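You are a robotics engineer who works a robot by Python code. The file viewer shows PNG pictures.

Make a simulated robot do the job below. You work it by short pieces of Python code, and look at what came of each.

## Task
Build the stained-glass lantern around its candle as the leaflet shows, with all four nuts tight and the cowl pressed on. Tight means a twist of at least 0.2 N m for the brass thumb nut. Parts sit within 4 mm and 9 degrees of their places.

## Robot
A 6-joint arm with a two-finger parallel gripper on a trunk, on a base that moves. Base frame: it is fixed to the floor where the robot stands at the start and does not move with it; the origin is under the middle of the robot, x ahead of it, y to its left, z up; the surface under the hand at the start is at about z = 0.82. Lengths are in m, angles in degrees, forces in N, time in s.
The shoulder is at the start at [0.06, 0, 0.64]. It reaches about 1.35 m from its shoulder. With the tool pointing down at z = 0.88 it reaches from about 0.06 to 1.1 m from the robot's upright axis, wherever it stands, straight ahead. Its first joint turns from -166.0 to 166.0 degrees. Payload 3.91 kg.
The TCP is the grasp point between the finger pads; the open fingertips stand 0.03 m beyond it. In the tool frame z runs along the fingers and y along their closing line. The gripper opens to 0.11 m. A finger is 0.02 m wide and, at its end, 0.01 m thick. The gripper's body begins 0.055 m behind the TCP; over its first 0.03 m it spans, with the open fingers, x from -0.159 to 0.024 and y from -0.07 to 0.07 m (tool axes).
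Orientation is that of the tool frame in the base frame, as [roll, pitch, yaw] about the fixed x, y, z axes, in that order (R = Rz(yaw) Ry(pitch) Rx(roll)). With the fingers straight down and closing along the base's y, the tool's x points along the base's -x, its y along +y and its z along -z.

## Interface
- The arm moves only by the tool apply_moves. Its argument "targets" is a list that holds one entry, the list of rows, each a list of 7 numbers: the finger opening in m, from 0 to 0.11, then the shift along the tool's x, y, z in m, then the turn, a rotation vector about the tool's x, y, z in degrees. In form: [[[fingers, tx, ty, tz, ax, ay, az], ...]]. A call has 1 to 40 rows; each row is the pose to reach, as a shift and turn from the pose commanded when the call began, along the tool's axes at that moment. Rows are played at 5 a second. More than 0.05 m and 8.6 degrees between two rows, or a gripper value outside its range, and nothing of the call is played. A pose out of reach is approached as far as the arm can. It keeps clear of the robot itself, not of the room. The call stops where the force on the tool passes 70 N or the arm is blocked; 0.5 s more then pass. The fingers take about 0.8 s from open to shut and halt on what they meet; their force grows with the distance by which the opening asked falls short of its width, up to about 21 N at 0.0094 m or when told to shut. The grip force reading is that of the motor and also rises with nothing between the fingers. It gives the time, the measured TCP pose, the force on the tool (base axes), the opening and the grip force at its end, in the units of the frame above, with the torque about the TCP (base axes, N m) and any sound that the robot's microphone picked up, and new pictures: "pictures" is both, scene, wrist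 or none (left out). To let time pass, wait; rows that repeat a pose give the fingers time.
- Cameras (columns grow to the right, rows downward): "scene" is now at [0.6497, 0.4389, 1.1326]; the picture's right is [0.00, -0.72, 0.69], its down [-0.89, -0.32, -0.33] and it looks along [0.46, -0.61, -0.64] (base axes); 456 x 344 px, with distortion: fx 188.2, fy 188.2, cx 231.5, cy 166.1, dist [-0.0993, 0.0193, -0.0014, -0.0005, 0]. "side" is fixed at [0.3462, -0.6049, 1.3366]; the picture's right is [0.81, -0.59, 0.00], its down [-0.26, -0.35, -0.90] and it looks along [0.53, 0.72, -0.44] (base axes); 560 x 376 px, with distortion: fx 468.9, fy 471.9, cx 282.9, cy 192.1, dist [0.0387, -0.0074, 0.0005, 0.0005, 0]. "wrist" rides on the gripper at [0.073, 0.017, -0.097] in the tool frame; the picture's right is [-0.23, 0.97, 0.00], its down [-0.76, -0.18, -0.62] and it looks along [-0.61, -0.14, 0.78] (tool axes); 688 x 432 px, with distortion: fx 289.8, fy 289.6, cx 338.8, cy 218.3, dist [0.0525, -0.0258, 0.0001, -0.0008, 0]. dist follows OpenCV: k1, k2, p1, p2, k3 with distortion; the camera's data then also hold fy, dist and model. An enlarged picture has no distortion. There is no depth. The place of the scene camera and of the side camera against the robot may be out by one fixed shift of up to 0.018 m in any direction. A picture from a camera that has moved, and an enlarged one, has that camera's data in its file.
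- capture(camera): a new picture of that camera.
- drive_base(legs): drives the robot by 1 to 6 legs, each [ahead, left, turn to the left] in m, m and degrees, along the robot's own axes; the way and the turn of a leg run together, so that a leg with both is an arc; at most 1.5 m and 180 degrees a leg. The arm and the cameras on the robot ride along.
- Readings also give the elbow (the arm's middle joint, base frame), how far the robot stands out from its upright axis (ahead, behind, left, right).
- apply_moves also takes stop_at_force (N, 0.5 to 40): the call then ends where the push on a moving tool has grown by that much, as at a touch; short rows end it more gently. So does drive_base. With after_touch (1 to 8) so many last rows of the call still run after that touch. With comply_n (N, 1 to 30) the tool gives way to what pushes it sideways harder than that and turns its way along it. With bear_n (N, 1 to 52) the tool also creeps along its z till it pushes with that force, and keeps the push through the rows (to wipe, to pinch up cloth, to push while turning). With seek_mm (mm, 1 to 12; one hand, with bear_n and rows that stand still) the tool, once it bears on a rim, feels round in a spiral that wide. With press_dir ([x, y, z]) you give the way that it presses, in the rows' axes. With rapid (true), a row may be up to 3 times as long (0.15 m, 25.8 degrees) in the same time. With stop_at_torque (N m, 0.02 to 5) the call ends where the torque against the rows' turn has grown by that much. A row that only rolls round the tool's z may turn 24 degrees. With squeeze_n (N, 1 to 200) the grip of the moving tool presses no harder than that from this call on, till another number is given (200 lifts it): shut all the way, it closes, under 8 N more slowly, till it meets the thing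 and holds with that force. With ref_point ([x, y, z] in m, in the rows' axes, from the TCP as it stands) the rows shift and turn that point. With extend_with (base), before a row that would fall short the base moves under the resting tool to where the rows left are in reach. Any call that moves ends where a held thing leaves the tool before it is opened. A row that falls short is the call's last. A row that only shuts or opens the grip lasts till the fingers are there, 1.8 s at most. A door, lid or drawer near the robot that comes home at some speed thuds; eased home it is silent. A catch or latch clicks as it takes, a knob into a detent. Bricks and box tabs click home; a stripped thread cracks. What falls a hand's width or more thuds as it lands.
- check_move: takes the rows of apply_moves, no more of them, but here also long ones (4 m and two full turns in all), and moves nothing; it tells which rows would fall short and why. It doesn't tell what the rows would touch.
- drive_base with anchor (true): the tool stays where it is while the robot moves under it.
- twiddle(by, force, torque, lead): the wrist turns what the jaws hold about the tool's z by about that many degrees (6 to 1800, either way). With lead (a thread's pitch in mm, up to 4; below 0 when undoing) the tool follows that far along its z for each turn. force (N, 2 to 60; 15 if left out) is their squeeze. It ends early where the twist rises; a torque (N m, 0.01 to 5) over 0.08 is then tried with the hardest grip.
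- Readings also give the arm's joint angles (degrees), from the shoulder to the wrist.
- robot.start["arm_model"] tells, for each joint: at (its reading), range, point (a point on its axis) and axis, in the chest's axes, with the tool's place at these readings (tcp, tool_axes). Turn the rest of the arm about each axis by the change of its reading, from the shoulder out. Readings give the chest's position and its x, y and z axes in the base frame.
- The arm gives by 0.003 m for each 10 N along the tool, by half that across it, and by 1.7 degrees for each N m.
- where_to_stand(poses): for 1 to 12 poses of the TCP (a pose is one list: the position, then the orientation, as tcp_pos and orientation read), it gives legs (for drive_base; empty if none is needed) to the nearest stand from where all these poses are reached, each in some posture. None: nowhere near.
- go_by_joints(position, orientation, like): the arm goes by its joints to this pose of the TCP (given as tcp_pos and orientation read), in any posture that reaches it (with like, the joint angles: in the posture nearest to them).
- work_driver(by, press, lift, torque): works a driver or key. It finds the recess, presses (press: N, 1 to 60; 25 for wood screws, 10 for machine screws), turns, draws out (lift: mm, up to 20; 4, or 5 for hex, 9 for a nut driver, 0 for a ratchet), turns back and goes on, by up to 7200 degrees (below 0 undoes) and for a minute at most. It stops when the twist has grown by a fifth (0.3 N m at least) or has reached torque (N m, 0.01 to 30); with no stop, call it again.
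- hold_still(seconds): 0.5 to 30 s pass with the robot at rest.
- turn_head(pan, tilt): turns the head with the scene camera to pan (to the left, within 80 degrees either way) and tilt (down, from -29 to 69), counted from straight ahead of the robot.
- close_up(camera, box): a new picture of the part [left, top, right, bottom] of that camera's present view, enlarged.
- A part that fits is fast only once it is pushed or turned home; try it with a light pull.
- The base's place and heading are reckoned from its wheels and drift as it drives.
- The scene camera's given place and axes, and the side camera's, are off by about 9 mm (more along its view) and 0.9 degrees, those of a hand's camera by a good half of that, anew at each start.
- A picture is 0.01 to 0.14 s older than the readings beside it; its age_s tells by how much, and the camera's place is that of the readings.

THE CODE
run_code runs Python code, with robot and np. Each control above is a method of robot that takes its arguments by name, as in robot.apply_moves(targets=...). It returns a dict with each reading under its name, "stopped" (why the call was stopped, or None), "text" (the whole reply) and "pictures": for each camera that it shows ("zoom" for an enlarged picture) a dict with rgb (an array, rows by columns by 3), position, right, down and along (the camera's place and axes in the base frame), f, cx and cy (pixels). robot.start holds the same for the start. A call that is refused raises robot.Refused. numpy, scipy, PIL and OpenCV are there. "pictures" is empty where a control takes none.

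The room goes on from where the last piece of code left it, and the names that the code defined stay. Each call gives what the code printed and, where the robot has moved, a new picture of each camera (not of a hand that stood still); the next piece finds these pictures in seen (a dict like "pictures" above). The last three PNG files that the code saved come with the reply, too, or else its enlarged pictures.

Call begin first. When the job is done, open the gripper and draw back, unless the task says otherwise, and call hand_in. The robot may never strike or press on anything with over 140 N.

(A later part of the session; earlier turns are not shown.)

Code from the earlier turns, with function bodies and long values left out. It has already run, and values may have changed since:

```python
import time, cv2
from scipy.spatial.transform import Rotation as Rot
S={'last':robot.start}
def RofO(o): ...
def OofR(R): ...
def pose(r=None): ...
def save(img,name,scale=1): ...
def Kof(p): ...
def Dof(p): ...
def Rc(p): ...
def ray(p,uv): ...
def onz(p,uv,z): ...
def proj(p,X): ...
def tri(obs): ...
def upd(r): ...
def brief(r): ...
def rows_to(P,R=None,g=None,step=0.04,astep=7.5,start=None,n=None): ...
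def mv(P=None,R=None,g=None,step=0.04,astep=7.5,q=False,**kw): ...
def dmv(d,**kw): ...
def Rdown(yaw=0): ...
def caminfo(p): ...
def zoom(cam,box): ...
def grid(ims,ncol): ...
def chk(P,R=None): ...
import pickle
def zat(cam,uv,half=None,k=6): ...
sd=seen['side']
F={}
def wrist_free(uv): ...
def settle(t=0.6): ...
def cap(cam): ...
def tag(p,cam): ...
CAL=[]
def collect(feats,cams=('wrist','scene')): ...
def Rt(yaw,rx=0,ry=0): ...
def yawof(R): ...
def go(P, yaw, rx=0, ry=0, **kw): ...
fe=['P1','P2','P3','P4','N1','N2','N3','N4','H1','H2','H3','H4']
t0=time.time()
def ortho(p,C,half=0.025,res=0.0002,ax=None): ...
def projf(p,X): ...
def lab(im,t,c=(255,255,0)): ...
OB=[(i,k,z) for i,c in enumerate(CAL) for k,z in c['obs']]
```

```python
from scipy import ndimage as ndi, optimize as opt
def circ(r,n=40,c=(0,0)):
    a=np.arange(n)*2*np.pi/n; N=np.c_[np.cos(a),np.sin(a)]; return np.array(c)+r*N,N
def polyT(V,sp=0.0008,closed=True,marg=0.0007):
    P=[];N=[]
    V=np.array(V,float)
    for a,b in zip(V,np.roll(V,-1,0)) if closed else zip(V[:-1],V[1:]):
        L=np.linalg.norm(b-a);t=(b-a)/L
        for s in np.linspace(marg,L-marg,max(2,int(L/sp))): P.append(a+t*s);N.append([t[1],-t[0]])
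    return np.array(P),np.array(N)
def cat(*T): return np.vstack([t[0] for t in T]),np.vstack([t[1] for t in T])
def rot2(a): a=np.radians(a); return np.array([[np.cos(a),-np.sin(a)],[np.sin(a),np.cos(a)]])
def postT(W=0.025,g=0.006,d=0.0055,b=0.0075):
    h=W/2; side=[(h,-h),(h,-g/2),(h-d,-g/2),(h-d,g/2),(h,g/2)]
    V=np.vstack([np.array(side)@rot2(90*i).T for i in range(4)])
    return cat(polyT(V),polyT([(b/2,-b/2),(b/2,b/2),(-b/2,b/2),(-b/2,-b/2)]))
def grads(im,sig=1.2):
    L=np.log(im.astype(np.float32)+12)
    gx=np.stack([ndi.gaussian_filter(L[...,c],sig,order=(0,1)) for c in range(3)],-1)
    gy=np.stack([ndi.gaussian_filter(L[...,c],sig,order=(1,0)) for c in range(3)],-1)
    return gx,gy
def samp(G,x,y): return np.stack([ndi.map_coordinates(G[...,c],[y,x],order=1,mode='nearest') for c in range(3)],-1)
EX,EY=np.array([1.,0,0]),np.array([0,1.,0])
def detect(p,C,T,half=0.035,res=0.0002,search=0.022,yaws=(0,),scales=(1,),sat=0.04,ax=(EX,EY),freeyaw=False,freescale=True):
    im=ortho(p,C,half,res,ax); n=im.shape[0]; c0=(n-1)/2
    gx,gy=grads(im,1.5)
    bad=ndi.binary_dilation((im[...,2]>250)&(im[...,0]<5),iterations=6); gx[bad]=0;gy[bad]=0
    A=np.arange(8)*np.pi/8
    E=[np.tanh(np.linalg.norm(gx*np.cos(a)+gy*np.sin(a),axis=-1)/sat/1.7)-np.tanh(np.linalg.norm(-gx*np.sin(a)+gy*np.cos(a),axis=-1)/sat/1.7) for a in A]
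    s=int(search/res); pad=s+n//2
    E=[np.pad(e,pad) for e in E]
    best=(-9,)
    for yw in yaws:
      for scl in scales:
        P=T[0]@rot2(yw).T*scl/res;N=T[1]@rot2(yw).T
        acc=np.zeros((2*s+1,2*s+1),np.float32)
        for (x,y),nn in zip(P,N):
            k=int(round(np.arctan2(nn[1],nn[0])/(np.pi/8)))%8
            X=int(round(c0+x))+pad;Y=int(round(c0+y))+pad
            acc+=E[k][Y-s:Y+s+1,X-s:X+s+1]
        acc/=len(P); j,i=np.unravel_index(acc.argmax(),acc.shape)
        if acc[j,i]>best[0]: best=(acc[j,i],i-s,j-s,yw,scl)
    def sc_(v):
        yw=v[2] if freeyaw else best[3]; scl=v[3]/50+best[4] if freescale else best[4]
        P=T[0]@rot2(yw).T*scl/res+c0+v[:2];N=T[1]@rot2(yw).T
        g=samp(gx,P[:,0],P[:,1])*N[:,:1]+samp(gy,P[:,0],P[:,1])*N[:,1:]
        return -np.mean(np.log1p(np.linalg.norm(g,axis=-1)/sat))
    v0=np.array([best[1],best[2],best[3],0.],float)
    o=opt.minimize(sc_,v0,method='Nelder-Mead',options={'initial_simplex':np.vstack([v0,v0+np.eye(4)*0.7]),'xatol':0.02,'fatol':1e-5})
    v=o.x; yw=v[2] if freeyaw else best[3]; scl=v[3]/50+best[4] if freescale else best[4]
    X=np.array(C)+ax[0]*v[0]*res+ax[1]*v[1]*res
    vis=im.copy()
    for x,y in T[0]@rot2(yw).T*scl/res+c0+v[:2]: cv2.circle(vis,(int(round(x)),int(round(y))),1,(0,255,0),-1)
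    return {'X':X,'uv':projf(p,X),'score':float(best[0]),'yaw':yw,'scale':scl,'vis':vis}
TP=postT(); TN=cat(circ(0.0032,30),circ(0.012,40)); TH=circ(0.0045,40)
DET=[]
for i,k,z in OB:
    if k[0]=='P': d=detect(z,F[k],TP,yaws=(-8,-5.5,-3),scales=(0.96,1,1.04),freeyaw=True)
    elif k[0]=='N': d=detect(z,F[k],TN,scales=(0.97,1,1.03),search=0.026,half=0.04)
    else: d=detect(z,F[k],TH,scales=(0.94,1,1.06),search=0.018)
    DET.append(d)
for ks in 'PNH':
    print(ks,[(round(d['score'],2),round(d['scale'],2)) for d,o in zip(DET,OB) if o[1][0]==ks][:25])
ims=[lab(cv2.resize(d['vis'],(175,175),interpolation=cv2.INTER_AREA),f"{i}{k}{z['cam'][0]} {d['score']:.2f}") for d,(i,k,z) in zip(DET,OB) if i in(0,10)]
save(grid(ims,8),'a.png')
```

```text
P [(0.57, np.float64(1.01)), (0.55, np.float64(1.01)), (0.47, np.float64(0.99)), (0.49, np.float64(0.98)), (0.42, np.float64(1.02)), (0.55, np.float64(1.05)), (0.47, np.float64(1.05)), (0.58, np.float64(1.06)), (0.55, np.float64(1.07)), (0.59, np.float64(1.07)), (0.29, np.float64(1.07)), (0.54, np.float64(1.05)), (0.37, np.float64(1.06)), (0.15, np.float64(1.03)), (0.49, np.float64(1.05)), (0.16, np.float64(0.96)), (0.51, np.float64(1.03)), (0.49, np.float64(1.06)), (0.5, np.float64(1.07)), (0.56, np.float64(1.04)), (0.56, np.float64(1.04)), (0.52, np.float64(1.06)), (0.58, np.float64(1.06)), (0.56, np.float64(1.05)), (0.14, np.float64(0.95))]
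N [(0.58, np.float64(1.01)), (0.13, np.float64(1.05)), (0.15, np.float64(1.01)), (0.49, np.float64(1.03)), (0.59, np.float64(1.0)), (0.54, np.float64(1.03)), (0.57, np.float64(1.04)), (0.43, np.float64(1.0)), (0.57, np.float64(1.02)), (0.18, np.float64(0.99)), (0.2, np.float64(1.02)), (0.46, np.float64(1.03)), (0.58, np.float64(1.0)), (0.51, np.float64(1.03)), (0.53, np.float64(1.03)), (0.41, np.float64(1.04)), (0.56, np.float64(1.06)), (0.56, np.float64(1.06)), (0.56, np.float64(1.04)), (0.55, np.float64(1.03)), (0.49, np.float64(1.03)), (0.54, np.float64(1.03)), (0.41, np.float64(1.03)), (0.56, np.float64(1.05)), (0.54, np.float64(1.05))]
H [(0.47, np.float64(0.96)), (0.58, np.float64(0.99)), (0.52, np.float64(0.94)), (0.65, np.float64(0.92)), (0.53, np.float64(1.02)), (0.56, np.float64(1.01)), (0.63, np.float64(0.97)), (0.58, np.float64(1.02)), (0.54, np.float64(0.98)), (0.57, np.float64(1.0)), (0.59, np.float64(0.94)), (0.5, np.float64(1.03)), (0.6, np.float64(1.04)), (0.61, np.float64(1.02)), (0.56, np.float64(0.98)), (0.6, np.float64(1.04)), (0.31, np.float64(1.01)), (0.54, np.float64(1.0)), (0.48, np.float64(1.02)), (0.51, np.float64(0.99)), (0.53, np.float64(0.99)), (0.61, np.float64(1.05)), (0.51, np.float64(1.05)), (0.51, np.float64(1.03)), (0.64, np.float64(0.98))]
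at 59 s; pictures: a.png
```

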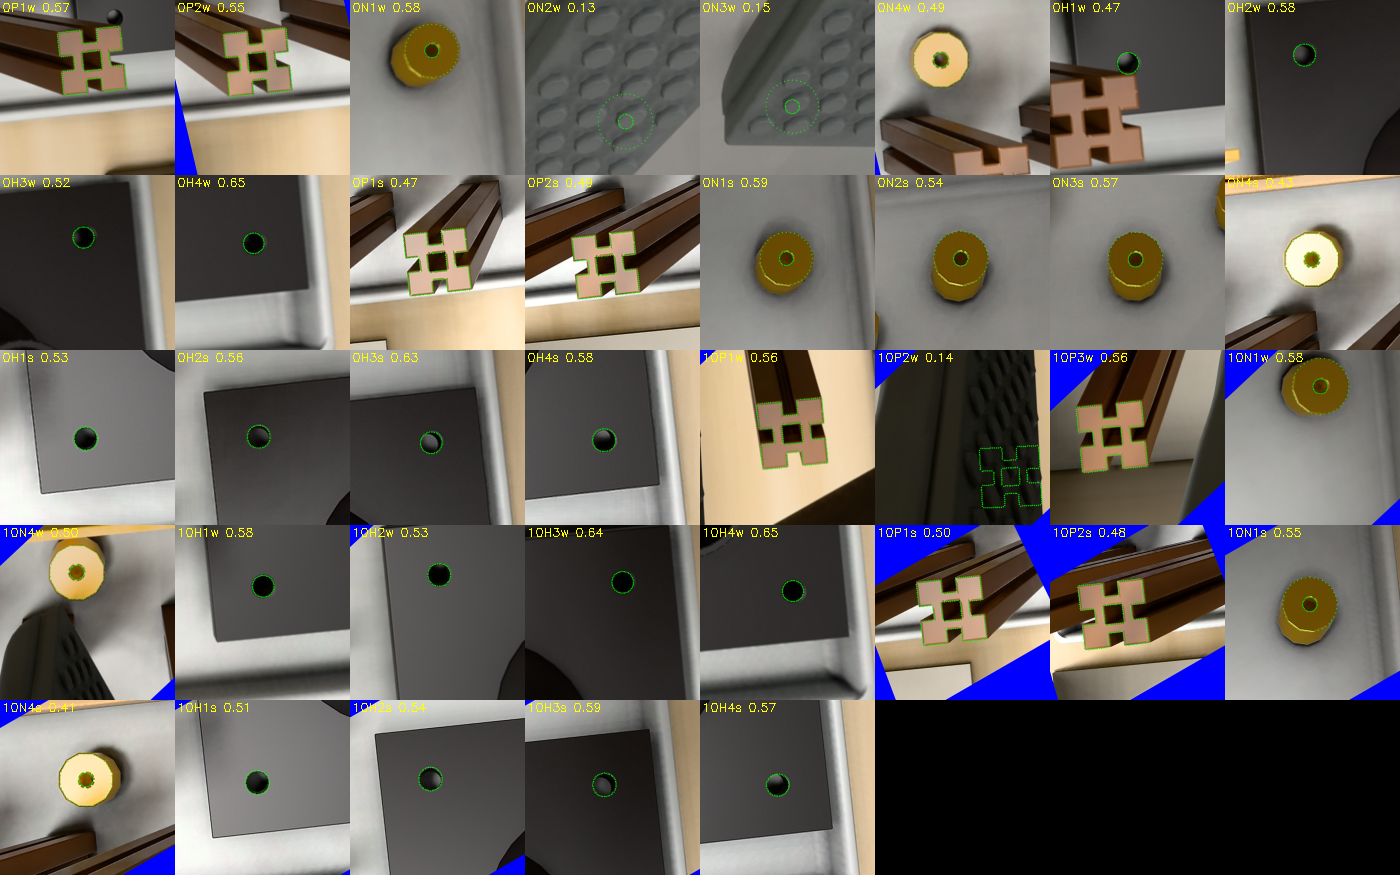

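```python
def orth(M):
    U,_,Vt=np.linalg.svd(M); return U@Vt
NOM={}
for cam in ['wrist','scene']:
    ts=[];Rs=[]
    for c in CAL:
        P,R=pose(c['r']);p=c['full'][cam]; ts.append(R.T@(p['position']-P));Rs.append(R.T@Rc(p))
    NOM[cam]=(np.mean(ts,0),orth(np.mean(Rs,0))); print(cam,NOM[cam][0],np.std(ts,0))
def tool_from_cam(p,cam):
    t,Rn=NOM[cam]; R=orth(Rc(p))@Rn.T; return p['position']-R@t,R
def fuse(lst): return np.mean([a for a,b in lst],0),orth(np.mean([b for a,b in lst],0))
def tool_of(c): return fuse([pose(c['r'])]+[tool_from_cam(c['full'][m],m) for m in c['full']])
TP0=[tool_of(c) for c in CAL]
keys=list(F)
use=[(i,k,z,d) for (i,k,z),d in zip(OB,DET) if d['score']>0.38]
print(len(use))
def rv(v): return Rot.from_rotvec(v).as_matrix()
def unpack(x):
    X={k:x[3*j:3*j+3] for j,k in enumerate(keys)};o=3*len(keys)
    C={}
    for cam in ['wrist','scene']:
        C[cam]=(NOM[cam][0]+x[o:o+3],NOM[cam][1]@rv(x[o+3:o+6]),1+x[o+6]);o+=7
    D=x[o:].reshape(-1,6)
    return X,C,D
def resid(x,sp=0.0005,sr=np.radians(0.06),sf=0.01,ret=False):
    X,C,D=unpack(x);out=[]
    T=[(P+d[:3],rv(d[3:])@R) for (P,R),d in zip(TP0,D)]
    for i,k,z,d in use:
        P,R=T[i];t,Rm,fs=C[z['cam']]
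        xc=(X[k]-(P+R@t))@(R@Rm)
        uvn=(d['uv']-[z['cx'],z['cy']])/z['f']
        out.append((xc[:2]/xc[2]*fs-uvn)*xc[2]/0.0002)
    out=np.array(out)
    if ret: return out
    return np.r_[out.ravel(),(D[:,:3]/sp).ravel(),(D[:,3:]/sr).ravel(),(C['wrist'][2]-1)/sf,(C['scene'][2]-1)/sf]
x0=np.r_[np.concatenate([F[k] for k in keys]),np.zeros(14),np.zeros(6*len(CAL))]
o=opt.least_squares(resid,x0,loss='soft_l1',f_scale=2,x_scale=0.001)
X,C,D=unpack(o.x); e=resid(o.x,ret=True)*0.2
print('rms mm',np.sqrt((e**2).mean()),np.abs(e).max())
for k in keys: print(k,X[k])
cov=np.linalg.inv(o.jac.T@o.jac); sg=np.sqrt(np.diag(cov))
for j,cam in enumerate(C):
    s=36+7*j; print(cam,o.x[s:s+3]*1000,np.degrees(o.x[s+3:s+6]),C[cam][2],'sig',sg[s:s+3]*1000,np.degrees(sg[s+3:s+6]))
print(np.c_[D[:,:3]*1000,np.degrees(D[:,3:])].round(2))
print(sg[:6]*1000)
```

```text
wrist [ 0.0735  0.0172 -0.0967] [0.001  0.0013 0.0007]
scene [-0.1345  0.0001 -0.0166] [0.0007 0.0008 0.0005]
191
rms mm 1.3534486773272898 4.970004719974831
P1 [0.7587 0.1059 0.9808]
P2 [0.6999 0.1122 0.9811]
P3 [0.6383 0.1195 0.98  ]
P4 [0.5847 0.1233 0.9862]
N1 [ 0.902  -0.1206  0.8567]
N2 [ 0.8634 -0.2535  0.858 ]
N3 [ 0.8169 -0.2255  0.8573]
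N4 [0.7108 0.0766 0.8587]
H1 [0.8266 0.0985 0.8597]
H2 [ 0.8147 -0.0104  0.8601]
H3 [ 0.9243 -0.0222  0.8589]
H4 [0.9367 0.0874 0.8583]
wrist [-19.5542   1.588   12.9704] [-0.0787 -0.004   0.3384] 1.008560305940721 sig [1.0746 0.5241 2.2798] [0.0583 0.0977 0.1047]
scene [ 8.8365 -3.1633  2.3569] [0.7833 0.0772 0.1188] 0.9768200857145435 sig [0.7793 0.3673 1.8539] [0.049  0.0548 0.1271]
[[  4.36  -3.85 -10.79  -0.02   0.01  -0.05]
 [  2.03  -1.6    1.99  -0.28   0.07  -0.04]
 [ -0.06   3.46  -0.23   0.12  -0.02  -0.06]
 [  0.38   1.5   -0.29  -0.47  -0.01   0.05]
 [ -1.5    5.23   0.1   -0.29   0.06  -0.24]
 [ 11.95  -0.56   0.07  -0.02  -0.05  -0.05]
 [  3.29   1.72  -2.57  -0.08  -0.02   0.08]
 [ -0.27  -0.68  -0.09   0.03   0.12  -0.08]
 [ -2.2    0.84  -1.41   0.29   0.    -0.08]
 [ -0.58  -1.55  -3.95   0.03   0.02  -0.11]
 [ -0.61  -0.67   1.38   0.04   0.15   0.09]
 [  0.18  -3.48   1.26   0.25  -0.12   0.45]
 [ -0.3   -0.05   0.93   0.16  -0.07   0.31]
 [ -7.     6.92   3.77  -0.01  -0.03   0.19]]
[0.3901 0.9849 1.5116 0.8091 1.0434 1.518 ]
at 59 s; pictures: none, as the robot has not moved
```

```python
print(o.status,o.nfev,o.cost)
DEP=[float((F[k]-z['position'])@z['along']) for i,k,z,d in use]
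def resid(x,sp=0.0007,sr=np.radians(0.08),sf=0.01,ret=False):
    X,C,D=unpack(x);out=[]
    T=[(P+d[:3],rv(d[3:])@R) for (P,R),d in zip(TP0,D)]
    for (i,k,z,d),dep in zip(use,DEP):
        P,R=T[i];t,Rm,fs=C[z['cam']]
        xc=(X[k]-(P+R@t))@(R@Rm)
        uvn=(d['uv']-[z['cx'],z['cy']])/z['f']
        out.append((xc[:2]/xc[2]*fs-uvn)*dep/0.0003)
    out=np.array(out)
    if ret: return out*0.3
    return np.r_[out.ravel(),(D[:,:3]/sp).ravel(),(D[:,3:]/sr).ravel(),(C['wrist'][2]-1)/sf,(C['scene'][2]-1)/sf]
def report(o):
    X,C,D=unpack(o.x); e=resid(o.x,ret=True)
    print('rms mm',np.sqrt((e**2).mean()),np.abs(e).max(),o.status,o.nfev,o.cost)
    for k in keys: print(k,X[k])
    cov=np.linalg.inv(o.jac.T@o.jac); sg=np.sqrt(np.diag(cov))
    for j,cam in enumerate(C):
        s=36+7*j; print(cam,o.x[s:s+3]*1000,np.degrees(o.x[s+3:s+6]),C[cam][2],'sig',sg[s:s+3]*1000,np.degrees(sg[s+3:s+6]))
    print(np.c_[D[:,:3]*1000,np.degrees(D[:,3:])].round(2))
    print([(i,k,z['cam'][0],ee.round(1).tolist()) for (i,k,z,d),ee in zip(use,e) if np.abs(ee).max()>0.9])
o=opt.least_squares(resid,x0,method='lm')
report(o)
```

```text
2 29 2874.514242026956
rms mm 1.3949358977682906 4.004865080364864 2 6 4286.672550115514
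P1 [0.7568 0.1154 0.9803]
P2 [0.6926 0.1222 0.9807]
P3 [0.6264 0.1292 0.9812]
P4 [0.5668 0.1345 0.9867]
N1 [ 0.9154 -0.1327  0.8423]
N2 [ 0.874  -0.2798  0.8432]
N3 [ 0.8227 -0.2487  0.843 ]
N4 [0.7042 0.0834 0.8451]
H1 [0.8314 0.1081 0.847 ]
H2 [ 0.819  -0.0117  0.8459]
H3 [ 0.9393 -0.0243  0.8451]
H4 [0.9517 0.0961 0.8461]
wrist [-8.7757  2.9102 -6.8729] [0.0396 0.1254 0.1228] 1.0129174929630282 sig [0.507  0.3926 1.2562] [0.0428 0.0804 0.0951]
scene [ 2.8811 -2.2369 -9.5371] [ 0.9343  0.1468 -0.0792] 0.9796541612301406 sig [0.3407 0.2871 1.1635] [0.038  0.042  0.1161]
[[ 0.22  0.1  -0.92  0.02  0.11  0.  ]
 [ 0.52  0.72  0.49 -0.16  0.14  0.02]
 [ 0.38 -0.31 -1.7  -0.04 -0.12 -0.04]
 [-0.97  2.42 -1.03 -0.34 -0.03 -0.12]
 [-2.17  1.56 -0.07 -0.18 -0.15 -0.27]
 [ 0.37 -0.03 -2.18  0.01  0.12 -0.21]
 [ 0.66  1.41 -0.73 -0.19  0.06  0.16]
 [ 0.6   0.41  1.63  0.11  0.11 -0.07]
 [-0.47 -0.33 -0.44  0.29 -0.   -0.1 ]
 [ 1.06 -0.7  -0.8   0.03 -0.01 -0.1 ]
 [ 0.95 -1.26  1.73  0.2   0.24  0.02]
 [-0.18 -2.13  1.8   0.42 -0.07  0.3 ]
 [-0.23 -1.45  1.01  0.27 -0.15  0.26]
 [-0.77 -0.42  1.2  -0.31 -0.14  0.22]]
[(0, 'P1', 'w', [1.6, -0.1]), (0, 'P2', 'w', [2.0, 0.3]), (0, 'N4', 'w', [1.8, -0.4]), (0, 'H1', 'w', [2.0, 0.1]), (0, 'H4', 'w', [1.9, 1.2]), (0, 'P1', 's', [1.8, -0.5]), (0, 'P2', 's', [1.6, 0.2]), (0, 'N4', 's', [2.3, 0.3]), (0, 'H1', 's', [1.9, 0.5]), (0, 'H2', 's', [1.2, -0.2]), (0, 'H4', 's', [0.9, 0.9]), (1, 'P1', 'w', [1.0, -0.2]), (1, 'P2', 'w', [1.0, 0.7]), (1, 'N1', 'w', [-0.4, -1.5]), (1, 'N4', 'w', [1.9, -0.2]), (1, 'H1', 'w', [1.6, -0.1]), (1, 'H2', 'w', [1.0, -1.3]), (1, 'P1', 's', [0.2, 1.2]), (1, 'N4', 's', [1.8, 0.5]), (1, 'H1', 's', [1.6, -0.5]), (1, 'H2', 's', [1.5, -0.9]), (1, 'H4', 's', [1.3, -0.0]), (2, 'N1', 'w', [-0.6, -1.4]), (2, 'N3', 'w', [-2.5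, -0.6]), (2, 'H2', 'w', [-0.6, -2.5]), (2, 'H4', 'w', [1.0, -2.4]), (2, 'N1', 's', [0.2, -1.6]), (2, 'N2', 's', [-0.4, -1.4]), (2, 'N3', 's', [-0.4, -1.8]), (2, 'H2', 's', [0.3, -1.4]), (2, 'H3', 's', [0.5, -2.0]), (2, 'H4', 's', [-1.1, -0.2]), (3, 'P3', 'w', [-2.5, 0.5]), (3, 'N1', 'w', [-2.4, -1.3]), (3, 'N4', 'w', [-2.2, -0.3]), (3, 'H2', 'w', [-1.8, -0.9]), (3, 'H3', 'w', [-1.9, -0.9]), (3, 'N1', 's', [-1.5, -1.3]), (3, 'N4', 's', [-2.8, -2.2]), (3, 'H2', 's', [-3.3, -2.1]), (3, 'H3', 's', [-2.9, -1.6]), (4, 'N2', 'w', [-3.4, 0.2]), (4, 'N3', 'w', [-3.1, -0.2]), (4, 'N4', 'w', [-2.3, 0.5]), (4, 'H1', 'w', [-2.3, 0.2]), (4, 'H2', 'w', [-2.2, -0.4]), (4, 'N1', 's', [-2.9, -0.3]), (4, 'N2', 's', [-1.7, 0.3]), (4, 'N3', 's', [-2.0, 0.2]), (4, 'N4', 's', [-3.7, -1.7]), (4, 'H2', 's', [-4.0, -1.1]), (5, 'N4', 'w', [-1.5, -1.1]), (5, 'H2', 'w', [-1.5, -0.8]), (5, 'H3', 'w', [-1.1, -1.1]), (5, 'N4', 's', [-1.6, -0.3]), (5, 'H2', 's', [-1.4, -1.6]), (5, 'H3', 's', [-1.0, -0.9]), (6, 'P2', 'w', [1.4, -1.0]), (6, 'N4', 'w', [1.8, -1.8]), (6, 'H1', 'w', [1.5, -0.9]), (6, 'H2', 'w', [0.3, -2.0]), (6, 'N3', 's', [-0.0, -1.1]), (6, 'N4', 's', [1.6, -0.3]), (6, 'H1', 's', [1.7, -0.7]), (6, 'H2', 's', [1.5, -1.2]), (6, 'H3', 's', [0.9, -0.6]), (6, 'H4', 's', [1.6, -0.5]), (7, 'N1', 'w', [1.1, -0.7]), (7, 'N2', 'w', [-0.1, -0.9]), (7, 'N3', 'w', [0.9, -1.4]), (7, 'H1', 'w', [1.8, 0.7]), (7, 'H2', 'w', [1.7, -0.4]), (7, 'H3', 'w', [1.5, -0.5]), (7, 'H4', 'w', [2.1, 0.5]), (7, 'N3', 's', [1.3, -0.6]), (7, 'H1', 's', [2.4, 0.7]), (7, 'H2', 's', [2.1, 0.0]), (7, 'H3', 's', [1.0, 0.2]), (7, 'H4', 's', [1.8, 0.9]), (8, 'P1', 'w', [2.6, -0.3]), (8, 'N1', 'w', [1.4, -1.0]), (8, 'N3', 'w', [0.9, -1.6]), (8, 'N4', 'w', [3.4, -0.6]), (8, 'H1', 'w', [2.7, -1.0]), (8, 'H2', 'w', [2.4, -1.4]), (8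, 'H3', 'w', [1.7, -1.1]), (8, 'H4', 'w', [2.5, -0.7]), (8, 'P1', 's', [1.4, 0.8]), (8, 'N1', 's', [3.0, -2.7]), (8, 'N4', 's', [3.3, 1.6]), (8, 'H1', 's', [3.1, -0.4]), (8, 'H2', 's', [3.5, -1.2]), (8, 'H3', 's', [2.4, -1.8]), (8, 'H4', 's', [2.7, -0.7]), (9, 'N2', 'w', [-2.4, -0.3]), (9, 'N3', 'w', [-1.9, -0.7]), (9, 'N1', 's', [-1.1, -0.3]), (9, 'N2', 's', [-1.3, -0.7]), (10, 'P3', 'w', [-1.4, 1.7]), (10, 'N1', 'w', [2.5, 0.4]), (10, 'N4', 'w', [0.7, 2.2]), (10, 'H1', 'w', [1.0, 1.2]), (10, 'H2', 'w', [1.8, 1.1]), (10, 'H3', 'w', [1.3, 0.1]), (10, 'H4', 'w', [0.7, 1.1]), (10, 'P1', 's', [0.5, 1.6]), (10, 'P2', 's', [1.3, 1.3]), (10, 'N1', 's', [1.0, 0.7]), (10, 'N4', 's', [1.5, 2.0]), (10, 'H1', 's', [0.5, 2.0]), (10, 'H2', 's', [0.8, 1.1]), (10, 'H4', 's', [-0.7, 1.5]), (11, 'N4', 'w', [-2.7, 3.1]), (11, 'H1', 'w', [-1.6, 1.6]), (11, 'H2', 'w', [-0.6, 3.2]), (11, 'H3', 'w', [1.3, 2.3]), (11, 'P1', 's', [-1.3, 1.0]), (11, 'P2', 's', [-0.1, 1.5]), (11, 'P3', 's', [-0.3, 1.0]), (11, 'N4', 's', [-0.6, 2.3]), (11, 'H1', 's', [-1.9, 1.6]), (11, 'H2', 's', [-1.1, 1.4]), (11, 'H4', 's', [-1.9, 1.1]), (12, 'P1', 'w', [-3.7, 0.4]), (12, 'N4', 'w', [-3.6, 2.7]), (12, 'H1', 'w', [-2.6, 1.5]), (12, 'H2', 'w', [-2.2, 2.7]), (12, 'H4', 'w', [-1.2, 1.0]), (12, 'P1', 's', [-2.2, 0.5]), (12, 'P2', 's', [-1.8, 1.0]), (12, 'P3', 's', [-2.5, 0.0]), (12, 'N4', 's', [-2.3, 1.1]), (12, 'H1', 's', [-2.6, 0.6]), (12, 'H2', 's', [-2.1, 0.6]), (12, 'H4', 's', [-1.6, 0.9]), (13, 'N1', 'w', [1.4, 2.0]), (13, 'H2', 'w', [-1.0, 3.1]), (13, 'H3', 'w', [-0.6, 1.3]), (13, 'N4', 's', [0.3, 1.2]), (13, 'H1', 's', [-0.0, 1.6]), (13, 'H3', 's', [-0.5, 1.0]), (13, 'H4', 's', [-0.5, 1.4])]
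at 59 s; pictures: none, as the robot has not moved
```

```python
def unpack(x):
    X={k:x[3*j:3*j+3] for j,k in enumerate(keys)};o=3*len(keys)
    C={}
    for cam in ['wrist','scene']:
        C[cam]=(NOM[cam][0]+x[o:o+3],NOM[cam][1]@rv(x[o+3:o+6]),1+x[o+6]);o+=7
    D=x[o:-6].reshape(-1,6)
    return X,C,D
def resid(x,sp=0.0007,sr=np.radians(0.08),sf=0.01,ret=False):
    X,C,D=unpack(x);out=[]
    T=[(P+d[:3],rv(d[3:])@R) for (P,R),d in zip(TP0,D)]
    Wr=rv(x[-3:])
    for (i,k,z,d),dep in zip(use,DEP):
        P,R=T[i];t,Rm,fs=C[z['cam']]
        pc=P+R@t;Rcam=R@Rm
        if z['cam']=='scene': pc=pc+x[-6:-3];Rcam=Wr@Rcam
        xc=(X[k]-pc)@Rcam
        uvn=(d['uv']-[z['cx'],z['cy']])/z['f']
        out.append((xc[:2]/xc[2]*fs-uvn)*dep/0.0003)
    out=np.array(out)
    if ret: return out*0.3
    return np.r_[out.ravel(),(D[:,:3]/sp).ravel(),(D[:,3:]/sr).ravel(),(C['wrist'][2]-1)/sf,(C['scene'][2]-1)/sf,x[-6:-3]/0.02,x[-3:]/0.02]
x0=np.r_[np.concatenate([F[k] for k in keys]),np.zeros(14),np.zeros(6*len(CAL)),np.zeros(6)]
o=opt.least_squares(resid,x0,method='trf',x_scale=0.001)
report(o); print(o.x[-6:-3]*1000,np.degrees(o.x[-3:]))
```

```text
rms mm 0.08767659004514063 0.3973901369330777 2 5 20.749518292316292
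P1 [0.7576 0.1127 0.9757]
P2 [0.6931 0.1196 0.9757]
P3 [0.6284 0.1264 0.9757]
P4 [0.564  0.1331 0.9758]
N1 [ 0.915  -0.1349  0.8397]
N2 [ 0.8743 -0.2811  0.8396]
N3 [ 0.8233 -0.2504  0.8396]
N4 [0.7053 0.0807 0.8398]
H1 [0.8321 0.1048 0.8426]
H2 [ 0.8195 -0.0144  0.8426]
H3 [ 0.9386 -0.0271  0.8427]
H4 [0.9512 0.0921 0.8428]
wrist [-10.9133   2.7194   2.1922] [-0.188  -0.1433  0.4277] 1.0007841703328446 sig [0.5108 0.3978 1.2559] [0.0441 0.0836 0.0984]
scene [  1.3797  -0.4203 -16.0343] [ 0.3897  0.3131 -0.2052] 1.0001242917353415 sig [0.3497 0.2957 1.1924] [0.0392 0.0429 0.1188]
[[-0.29 -0.04 -0.23  0.03  0.03 -0.02]
 [ 0.03 -0.1   0.52 -0.01  0.02 -0.06]
 [ 0.06  0.02  0.33 -0.01 -0.01  0.02]
 [ 0.04  0.34 -0.07 -0.02 -0.02  0.02]
 [-0.61 -0.17 -0.26  0.03  0.02 -0.  ]
 [-0.04  0.04 -0.48 -0.    0.01 -0.01]
 [ 0.23  0.58 -0.15  0.   -0.   -0.  ]
 [ 0.06 -0.    0.37  0.02 -0.03  0.03]
 [ 0.06 -0.01  0.28 -0.01  0.01 -0.01]
 [ 0.41 -0.13 -0.31 -0.03 -0.02  0.02]
 [-0.05 -0.47  0.01 -0.01  0.01  0.01]
 [ 0.27 -0.03  0.16  0.   -0.02 -0.  ]
 [ 0.21  0.22  0.04  0.01 -0.02  0.03]
 [-0.38 -0.23 -0.21  0.    0.03 -0.02]]
[]
[ 0.9677 -5.0435 -7.2737] [ 0.0009 -0.0184  0.0341]
at 59 s; pictures: none, as the robot has not moved
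```

```python
_r=resid
def resid2(x): 
    out=_r(x,sp=0.0004,sr=np.radians(0.04),sf=1e-5); return np.r_[out,x[-3:]/1e-6]
o=opt.least_squares(resid2,o.x,method='trf',x_scale=0.001)
X,C,D=unpack(o.x); print(np.sqrt((resid(o.x,ret=True)**2).mean()))
sg=np.sqrt(np.diag(np.linalg.inv(o.jac.T@o.jac)))
print(o.x[36:50]*1000,sg[36:50]*1000,o.x[-6:-3]*1000)
F.update({k:v.copy() for k,v in X.items()})
for k in F: print(k,F[k])
TRUE={m:(C[m][0].copy(),C[m][1].copy()) for m in C}; WSH=o.x[-6:-3].copy()
DC={m:(NOM[m][1].T@(TRUE[m][0]-NOM[m][0]),NOM[m][1].T@TRUE[m][1]) for m in C}
HEAD={(0,-12):NOM['scene']}
def hkey(): 
    h=S['last']['head pan, tilt']; return (int(round(h[0])),int(round(h[1])))
def sense(t=0.6):
    # settle, then fuse three readings of the tool pose
    if t: settle(t)
    w=cap('wrist'); s=cap('scene'); L=[pose(),tool_from_cam(w,'wrist')]
    if hkey() in HEAD:
        tt,Rn=HEAD[hkey()]; R=orth(Rc(s))@Rn.T; L.append((s['position']-R@tt,R))
    S['T']=fuse(L); S['w']=fix(w,'wrist'); S['s']=fix(s,'scene'); return S['T']
def fix(p,cam,T=None):
    q=dict(p); q['cam']=cam; q['raw']=(p['position'],Rc(p))
    if cam=='side':
        pc=p['position']+SIDE[0];R=orth(Rc(p))@SIDE[1]
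    else:
        P,Rt_=T or S['T']; q['T']=(P,Rt_)
        if cam=='wrist': t,Rm=TRUE['wrist']; pc=P+Rt_@t;R=Rt_@Rm
        else:
            if hkey() in HEAD: tt,Rn=HEAD[hkey()]; pc=P+Rt_@tt;R=Rt_@Rn
            else: pc=p['position'];R=orth(Rc(p))
            pc=pc+R@DC['scene'][0]+WSH;R=R@DC['scene'][1]
    q['position']=pc;q['right'],q['down'],q['along']=R.T; return q
SIDE=[np.zeros(3),np.eye(3)]
def look(cam,X,k=6):
    full={'wrist':S['w'],'scene':S['s'],'side':fix(sd,'side')}[cam]
    return fix(zat(cam,projf(full,X),k=k),cam)
def draw(p,pts=(),lines=(),col=(0,255,0),im=None,r=2):
    im=np.ascontiguousarray(p['rgb']).copy() if im is None else im
    for X in pts:
        u=projf(p,X); 
        if np.abs(u).max()<1e4: cv2.circle(im,(int(round(u[0]*8)),int(round(u[1]*8))),r*8,col,1,cv2.LINE_AA,3)
    for L in lines:
        u=projf(p,np.array(L))
        if np.abs(u).max()<1e4: cv2.polylines(im,[np.round(u*8).astype(np.int32)],False,col,1,cv2.LINE_AA,3)
    return im
def tw(X): P,R=S['T']; return P+np.array(X)@R.T
def wt(X): P,R=S['T']; return (np.array(X)-P)@R
P,R=sense()
ims=[]
for sy in (-1,1):
    z=look('wrist',tw([0,sy*0.055,0.02]),4)
    ims.append(draw(z,lines=[tw([[0.01,sy*0.055,0],[0.01,sy*0.055,0.03],[-0.01,sy*0.055,0.03],[-0.01,sy*0.055,0]])]))
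save(grid(ims,2),'a.png')
z=look('side',tw([-0.03,0,-0.06]),2.5); save(z['rgb'],'b.png',1.5)
```

```text
0.09495643868270408
[-11.0407   2.7493   2.437   -3.32    -2.6057   7.242    0.       1.3851  -0.3946 -15.9757   6.917    5.381   -4.2863   0.    ] [0.3022 0.278  0.7249 0.5717 0.9568 1.0829 0.01   0.2303 0.1999 0.6816 0.5531 0.5212 1.3155 0.01  ] [ 1.046  -5.0523 -7.2833]
P1 [0.7576 0.1127 0.9756]
P2 [0.6931 0.1196 0.9757]
P3 [0.6284 0.1264 0.9757]
P4 [0.5641 0.1331 0.9758]
N1 [ 0.915  -0.1349  0.8396]
N2 [ 0.8744 -0.2812  0.8394]
N3 [ 0.8233 -0.2505  0.8395]
N4 [0.7053 0.0807 0.8396]
H1 [0.8321 0.1048 0.8425]
H2 [ 0.8195 -0.0144  0.8425]
H3 [ 0.9386 -0.0271  0.8426]
H4 [0.9513 0.0921 0.8426]
at 59 s; pictures: scene, wrist, side, a.png, b.png
```

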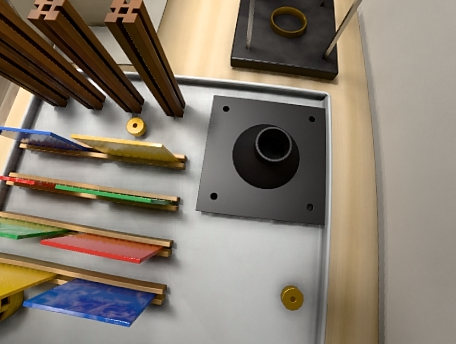

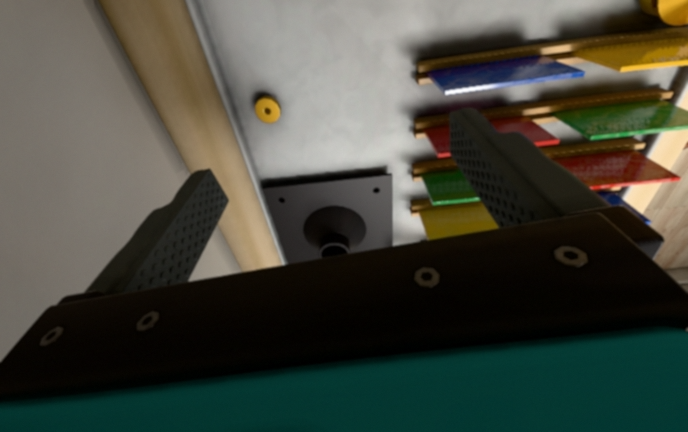

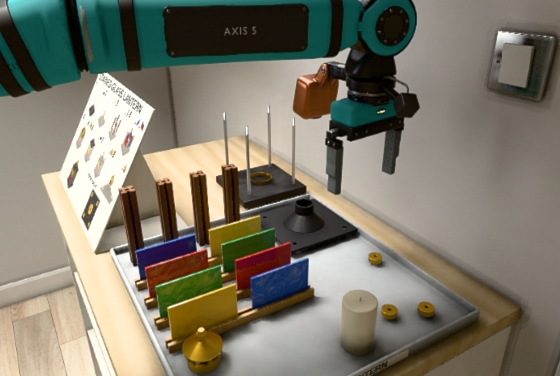

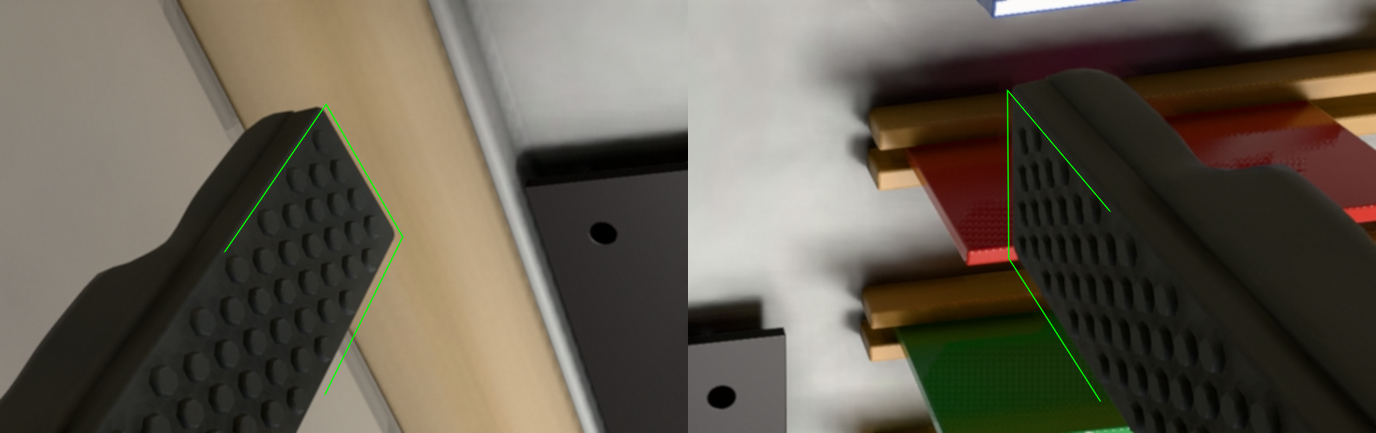

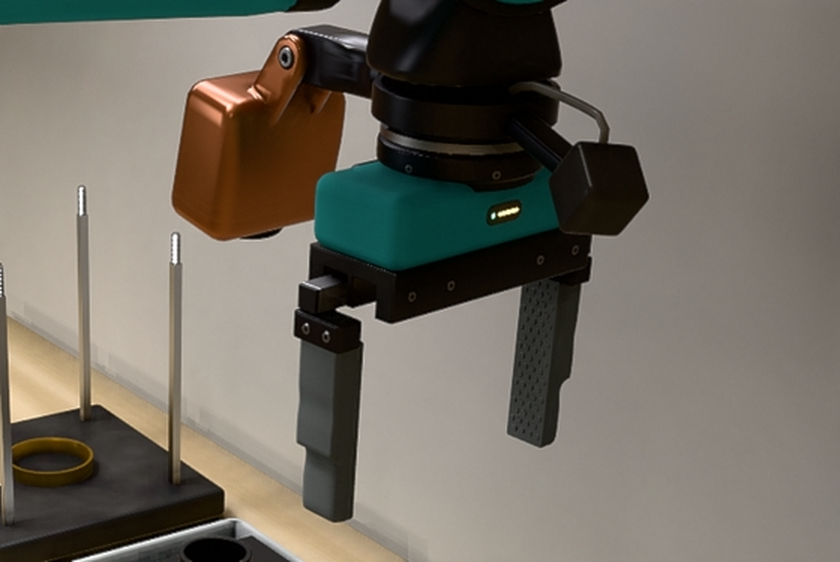

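```python
so=[]
for k in ['P1','P2','P3','P4','N1','N2','N3','H2','H3']:
    z=look('side',F[k]); T={'P':TP,'N':TN,'H':TH}[k[0]]
    d=detect(z,F[k],T,half=0.07,search=0.055,res=0.0003,yaws=(-6,) if k[0]=='P' else (0,),scales=(0.98,1.02),sat=0.03)
    so.append((k,z,d)); print(k,round(d['score'],2),round(d['scale'],3),(d['X']-F[k])*1000)
save(grid([cv2.resize(d['vis'],(280,280)) for k,z,d in so],5),'a.png')
def fixold(c,cam,i):
    P,R=TP0[i];P=P+D[i,:3];R=rv(D[i,3:])@R
    return lambda p:(lambda q:(q.update(position=P+R@TRUE[cam][0]+(WSH if cam=='scene' else 0),right=(R@TRUE[cam][1])[:,0],down=(R@TRUE[cam][1])[:,1],along=(R@TRUE[cam][1])[:,2]),q)[1])(dict(p))
s0=fixold(CAL[0],'scene',0)(CAL[0]['full']['scene'])
im=ortho(s0,[0.85,0.1,0.82],(0.5,0.35),0.001)
for x in np.arange(0.6,1.2,0.1): cv2.line(im,(0,int(350-(x-0.85)*1000)),(1000,int(350-(x-0.85)*1000)),(255,0,0),1); cv2.putText(im,f'{x:.1f}',(2,int(348-(x-0.85)*1000)),0,0.4,(255,0,0))
for y in np.arange(-0.3,0.6,0.1): cv2.line(im,(int(500-(y-0.1)*1000),0),(int(500-(y-0.1)*1000),700),(255,0,0),1); cv2.putText(im,f'{y:.1f}',(int(502-(y-0.1)*1000),12),0,0.4,(255,0,0))
save(im,'b.png')
```

```text
P1 0.49 0.985 [-54.6486  42.08     0.    ]
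P2 0.49 0.985 [ 9.8243 35.1374  0.    ]
P3 0.48 0.983 [ 8.0486 34.1954  0.    ]
P4 0.47 0.981 [ 5.6823 33.169   0.    ]
N1 0.43 1.073 [15.0924 28.1511  0.    ]
N2 0.46 1.071 [15.3485 24.7181  0.    ]
N3 0.45 1.072 [13.7555 24.6846  0.    ]
H2 0.42 0.941 [11.9775 29.4231  0.    ]
H3 0.39 0.916 [15.2807 30.922   0.    ]
at 59 s; pictures: a.png, b.png
```

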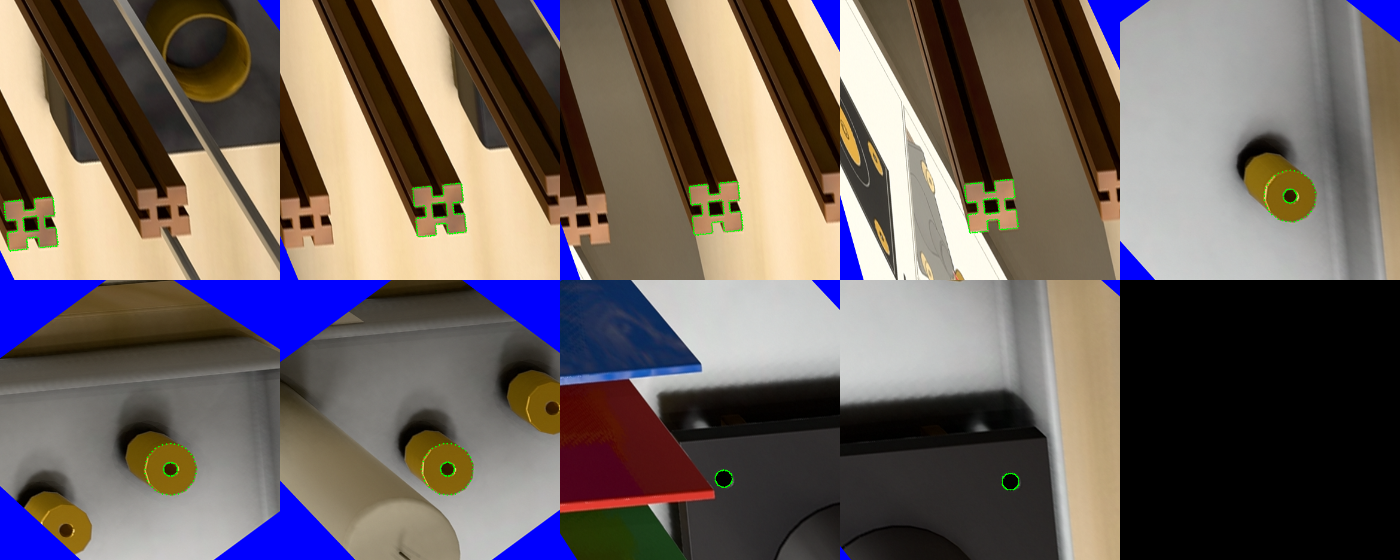

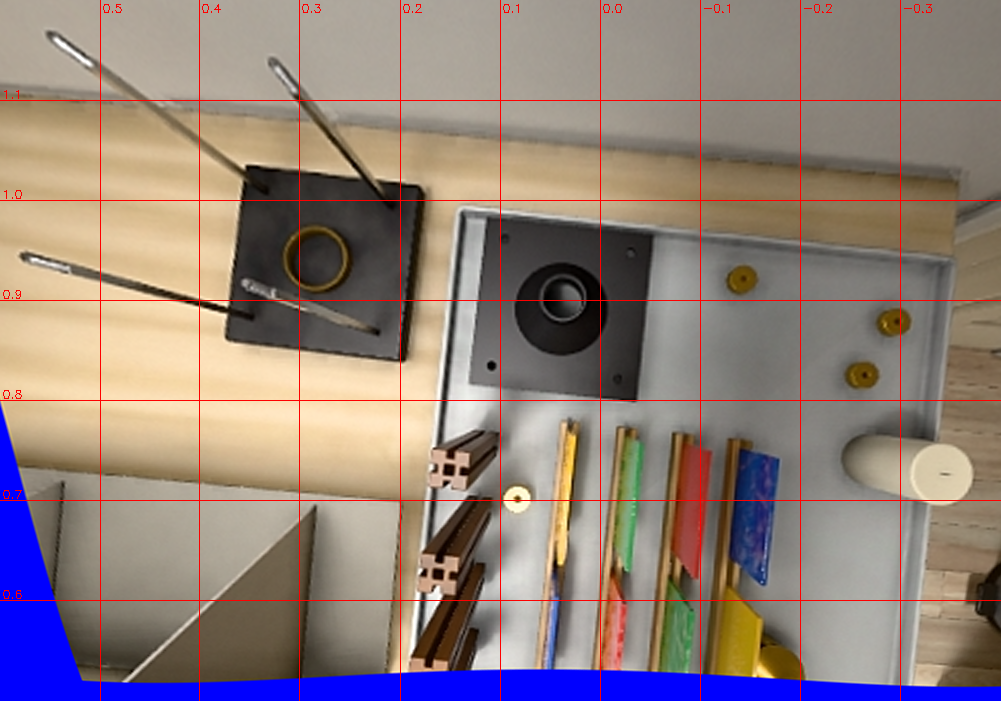

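```python
SO=[(F[k],z,d['uv']) for k,z,d in so if k!='P1']
def fit_side():
    def rs(x):
        out=[]
        for X,z,uv in SO:
            pc=z['raw'][0]+x[:3];R=orth(z['raw'][1])@rv(x[3:]); xc=(X-pc)@R
            out.append((xc[:2]/xc[2]*z['f']+[z['cx'],z['cy']]-uv))
        return np.r_[np.ravel(out),x[:3]/0.02,x[3:]/0.02]
    o=opt.least_squares(rs,np.zeros(6),x_scale=0.001); print(o.x[:3]*1000,np.degrees(o.x[3:]),o.fun[:-6].round(1))
    SIDE[0]=o.x[:3];SIDE[1]=rv(o.x[3:])
fit_side()
def boxpts(lo,hi,sp=0.012):
    g=[np.linspace(a,b,max(2,int((b-a)/sp)+2)) for a,b in zip(lo,hi)]
    return np.stack(np.meshgrid(*g,indexing='ij'),-1).reshape(-1,3)
def boxlines(lo,hi):
    c=np.array([[(lo,hi)[(i>>j)&1][j] for j in range(3)] for i in range(8)])
    return [c[[a,a|(1<<j)]] for a in range(8) for j in range(3) if not a&(1<<j)]
def head_frame(pan,tilt):
    Rp=Rot.from_euler('x',-pan,degrees=True).as_matrix();Rq=Rot.from_euler('y',tilt,degrees=True).as_matrix()
    R=Rp@Rq; c=np.array([-0.0854,0,-0.1305])
    return c,R
HB=((-0.066,-0.04,0.025),(0.016,0.04,0.112))
WB=((-0.017,-0.017,-0.034),(0.017,0.017,0.002))
def hand_boxes(gap,head):
    c,R=head_frame(*head); I=np.eye(3);Z0=np.zeros(3)
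    g=gap/2
    B={'body':((-0.024,-0.07,-0.085),(0.024,0.07,-0.055),Z0,I),'body2':((-0.032,-0.068,-0.125),(0.032,0.068,-0.085),Z0,I),'flange':((-0.085,-0.045,-0.17),(0.045,0.045,-0.115),Z0,I),
       'f1':((-0.01,g,0.0),(0.01,g+0.01,0.03),Z0,I),'f2':((-0.01,-g-0.01,0.0),(0.01,-g,0.03),Z0,I),
       'f1b':((-0.012,g,-0.055),(0.012,g+0.02,0.0),Z0,I),'f2b':((-0.012,-g-0.02,-0.055),(0.012,-g,0.0),Z0,I),
       'head':HB+(c,R),'wcam':WB+NOM['wrist']}
    return B
for h in [(0,-27),(0,10.1),(-43.8,-27.2)]:
    c,R=head_frame(*h); print(c+R@np.array([-0.025,0,0.1208]))
z=look('side',tw([-0.03,0,-0.06]),2.5)
im=None
for k,(lo,hi,c,R) in hand_boxes(0.11,(0,-12)).items(): im=draw(z,lines=[tw(L@R.T+c) for L in boxlines(lo,hi)],im=im)
save(im,'a.png',1.6)
```

```text
[ -4.8795 -13.4289  -6.6966] [-0.2036  0.3094  0.3886] [-0.4 -0.1 -0.8  0.2  0.9 -0.2  0.3 -0.2 -0.   0.2  0.1 -0.   0.  -0.  -0.1  0.1]
[-0.1625  0.     -0.0342]
[-0.0888  0.     -0.0072]
[-0.1629 -0.0665 -0.0612]
at 59 s; pictures: a.png
```

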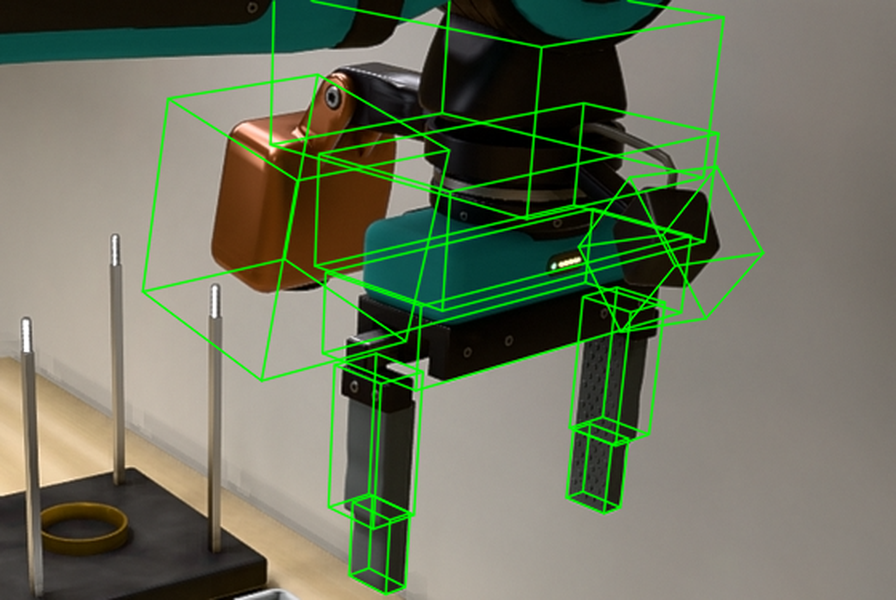

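```python
HB=((-0.055,-0.038,0.02),(0.008,0.038,0.105)); WB=((-0.015,-0.015,-0.03),(0.015,0.015,0.002))
OBS={}   # name: (x,y,radius,ztop)
for k in ['P1','P2','P3','P4']: OBS[k]=(F[k][0],F[k][1],0.018,0.976)
for k,(x,y) in {'Rfl':(1.0,0.322),'Rfr':(0.988,0.203),'Rnl':(0.881,0.335),'Rnr':(0.868,0.215)}.items(): OBS[k]=(x,y,0.006,1.02)
OBS['candle']=(0.737,-0.255,0.026,0.915); OBS['chim']=(0.885,0.039,0.02,0.89)
for j,y in enumerate([0.04,-0.015,-0.07,-0.125]):
    for i,x in enumerate(np.arange(0.53,0.775,0.02)): OBS[f'rack{j}_{i}']=(x,y-0.1*(x-0.7),0.011,0.905)
WN=np.array([np.cos(np.radians(-5.8)),np.sin(np.radians(-5.8)),0]); WD=WN@[1.088,0.33,0]
LT=np.array([WN[1]*-1,WN[0],0])
def clear(P,R,gap=None,head=None,skip=(),extra=None):
    gap=S['grip'] if gap is None else gap; head=head or S['last']['head pan, tilt']
    best={}
    Bx=hand_boxes(gap,head)
    if extra is not None: Bx['held']=extra+(np.zeros(3),np.eye(3))
    for k,(lo,hi,c,Rb) in Bx.items():
        X=P+(boxpts(lo,hi,0.008)@Rb.T+c)@R.T
        ds={'wall':(WD-X@WN).min(),'table':X[:,2].min()-0.824}
        # leaflet: sloping card and its stand, in table axes
        a=X@WN; b=X@LT
        top=np.where(a<0.63,0.82+(a-0.475)/0.155*0.275,0.82+(0.685-a)/0.055*0.275).clip(0.82,1.095)
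        ds['leaflet']=np.maximum.reduce([0.27-b,(X[:,2]-top)*np.where((a>0.62)&(a<0.64),1,0.45),a-0.70]).min()
        for n,(x,y,rr,zt) in OBS.items():
            if n.startswith(tuple(skip)) and skip: continue
            dr=np.hypot(X[:,0]-x,X[:,1]-y)-rr; dz=X[:,2]-zt
            ds[n]=np.where((dr>0)&(dz>0),np.hypot(dr,dz),np.maximum(dr,dz)).min()
        for n,dv in ds.items():
            n=n.split('_')[0]
            if dv<best.get(n,(9,))[0]: best[n]=(round(float(dv),3),k)
    return sorted([(v[0],n,v[1]) for n,v in best.items()])
def pathclear(P,R,start=None,**kw):
    P0,R0=start or S['C']; v=Rot.from_matrix(R0.T@R).as_rotvec()
    n=max(1,int(np.linalg.norm(P-P0)/0.025),int(np.degrees(np.linalg.norm(v))/6))
    return min(clear(P0+(P-P0)*t,R0@rv(v*t),**kw)[0] for t in np.arange(1,n+1)/n)
S['C']=S['T']; S['held']=None
def sync(): S['C']=sense(); return S['C']
def mv(P=None,R=None,g=None,step=0.04,astep=7.5,q=False,minc=0.012,skip=(),hold=0,**kw):
    P=S['C'][0] if P is None else np.array(P,float); R=S['C'][1] if R is None else R
    if minc is not None:
        c=pathclear(P,R,gap=g,skip=skip,extra=S['held'])
        if c[0]<minc: raise RuntimeError(f'too close {c}')
    if g is not None: S['grip']=g
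    rows=rows_to(P,R,g,step,astep,start=S['C']); rows+= [rows[-1]]*hold
    assert len(rows)<=40
    r=upd(robot.apply_moves(targets=[rows],**kw))
    if r['stopped'] or any(k in kw for k in('bear_n','comply_n','seek_mm')) or 'short' in r['text']:
        brief(r); S['C']=pose(r)
    else:
        S['C']=(P,R)
        if not q: brief(r)
    return r
def dmv(d,**kw): return mv(S['C'][0]+np.array(d,float),**kw)
def go(P,yaw,**kw):
    y0=S.get('yaw',yawof(S['C'][1])); P0=S['C'][0]; P=np.array(P,float)
    y0=y0+((yawof(S['C'][1])-y0+180)%360-180)
    n=int(abs(yaw-y0)//150)+1
    for i in range(1,n+1):
        r=mv(P0+(P-P0)*i/n,Rdown(y0+(yaw-y0)*i/n),**dict(kw,q=kw.get('q',False) or i<n))
        if r['stopped']: break
    S['yaw']=yaw; return r
go([0.76,-0.05,1.12],90,q=True); go([0.76,0.0,1.12],-96,q=True); go([0.92,0.29,1.10],-96)
P,R=sense(); print(P,OofR(R))
```

```text
clock:71.2 | tcp_pos:[0.92, 0.2876, 1.0983] | orientation:[179.8, 0.2, 83.7] | wrist_force:[0.6, -0.2, 0.1] | moment:[-0.04, 0.0, 0.02] | finger_gap:0.11 | grasp_force:0.1 | stopped: None
   > joints allow a turn about the tool's z of: [50.0, -280.0]
[0.9202 0.2866 1.0988] [179.7897   0.3223  83.613 ]
at 72 s; pictures: scene, wrist, side
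```

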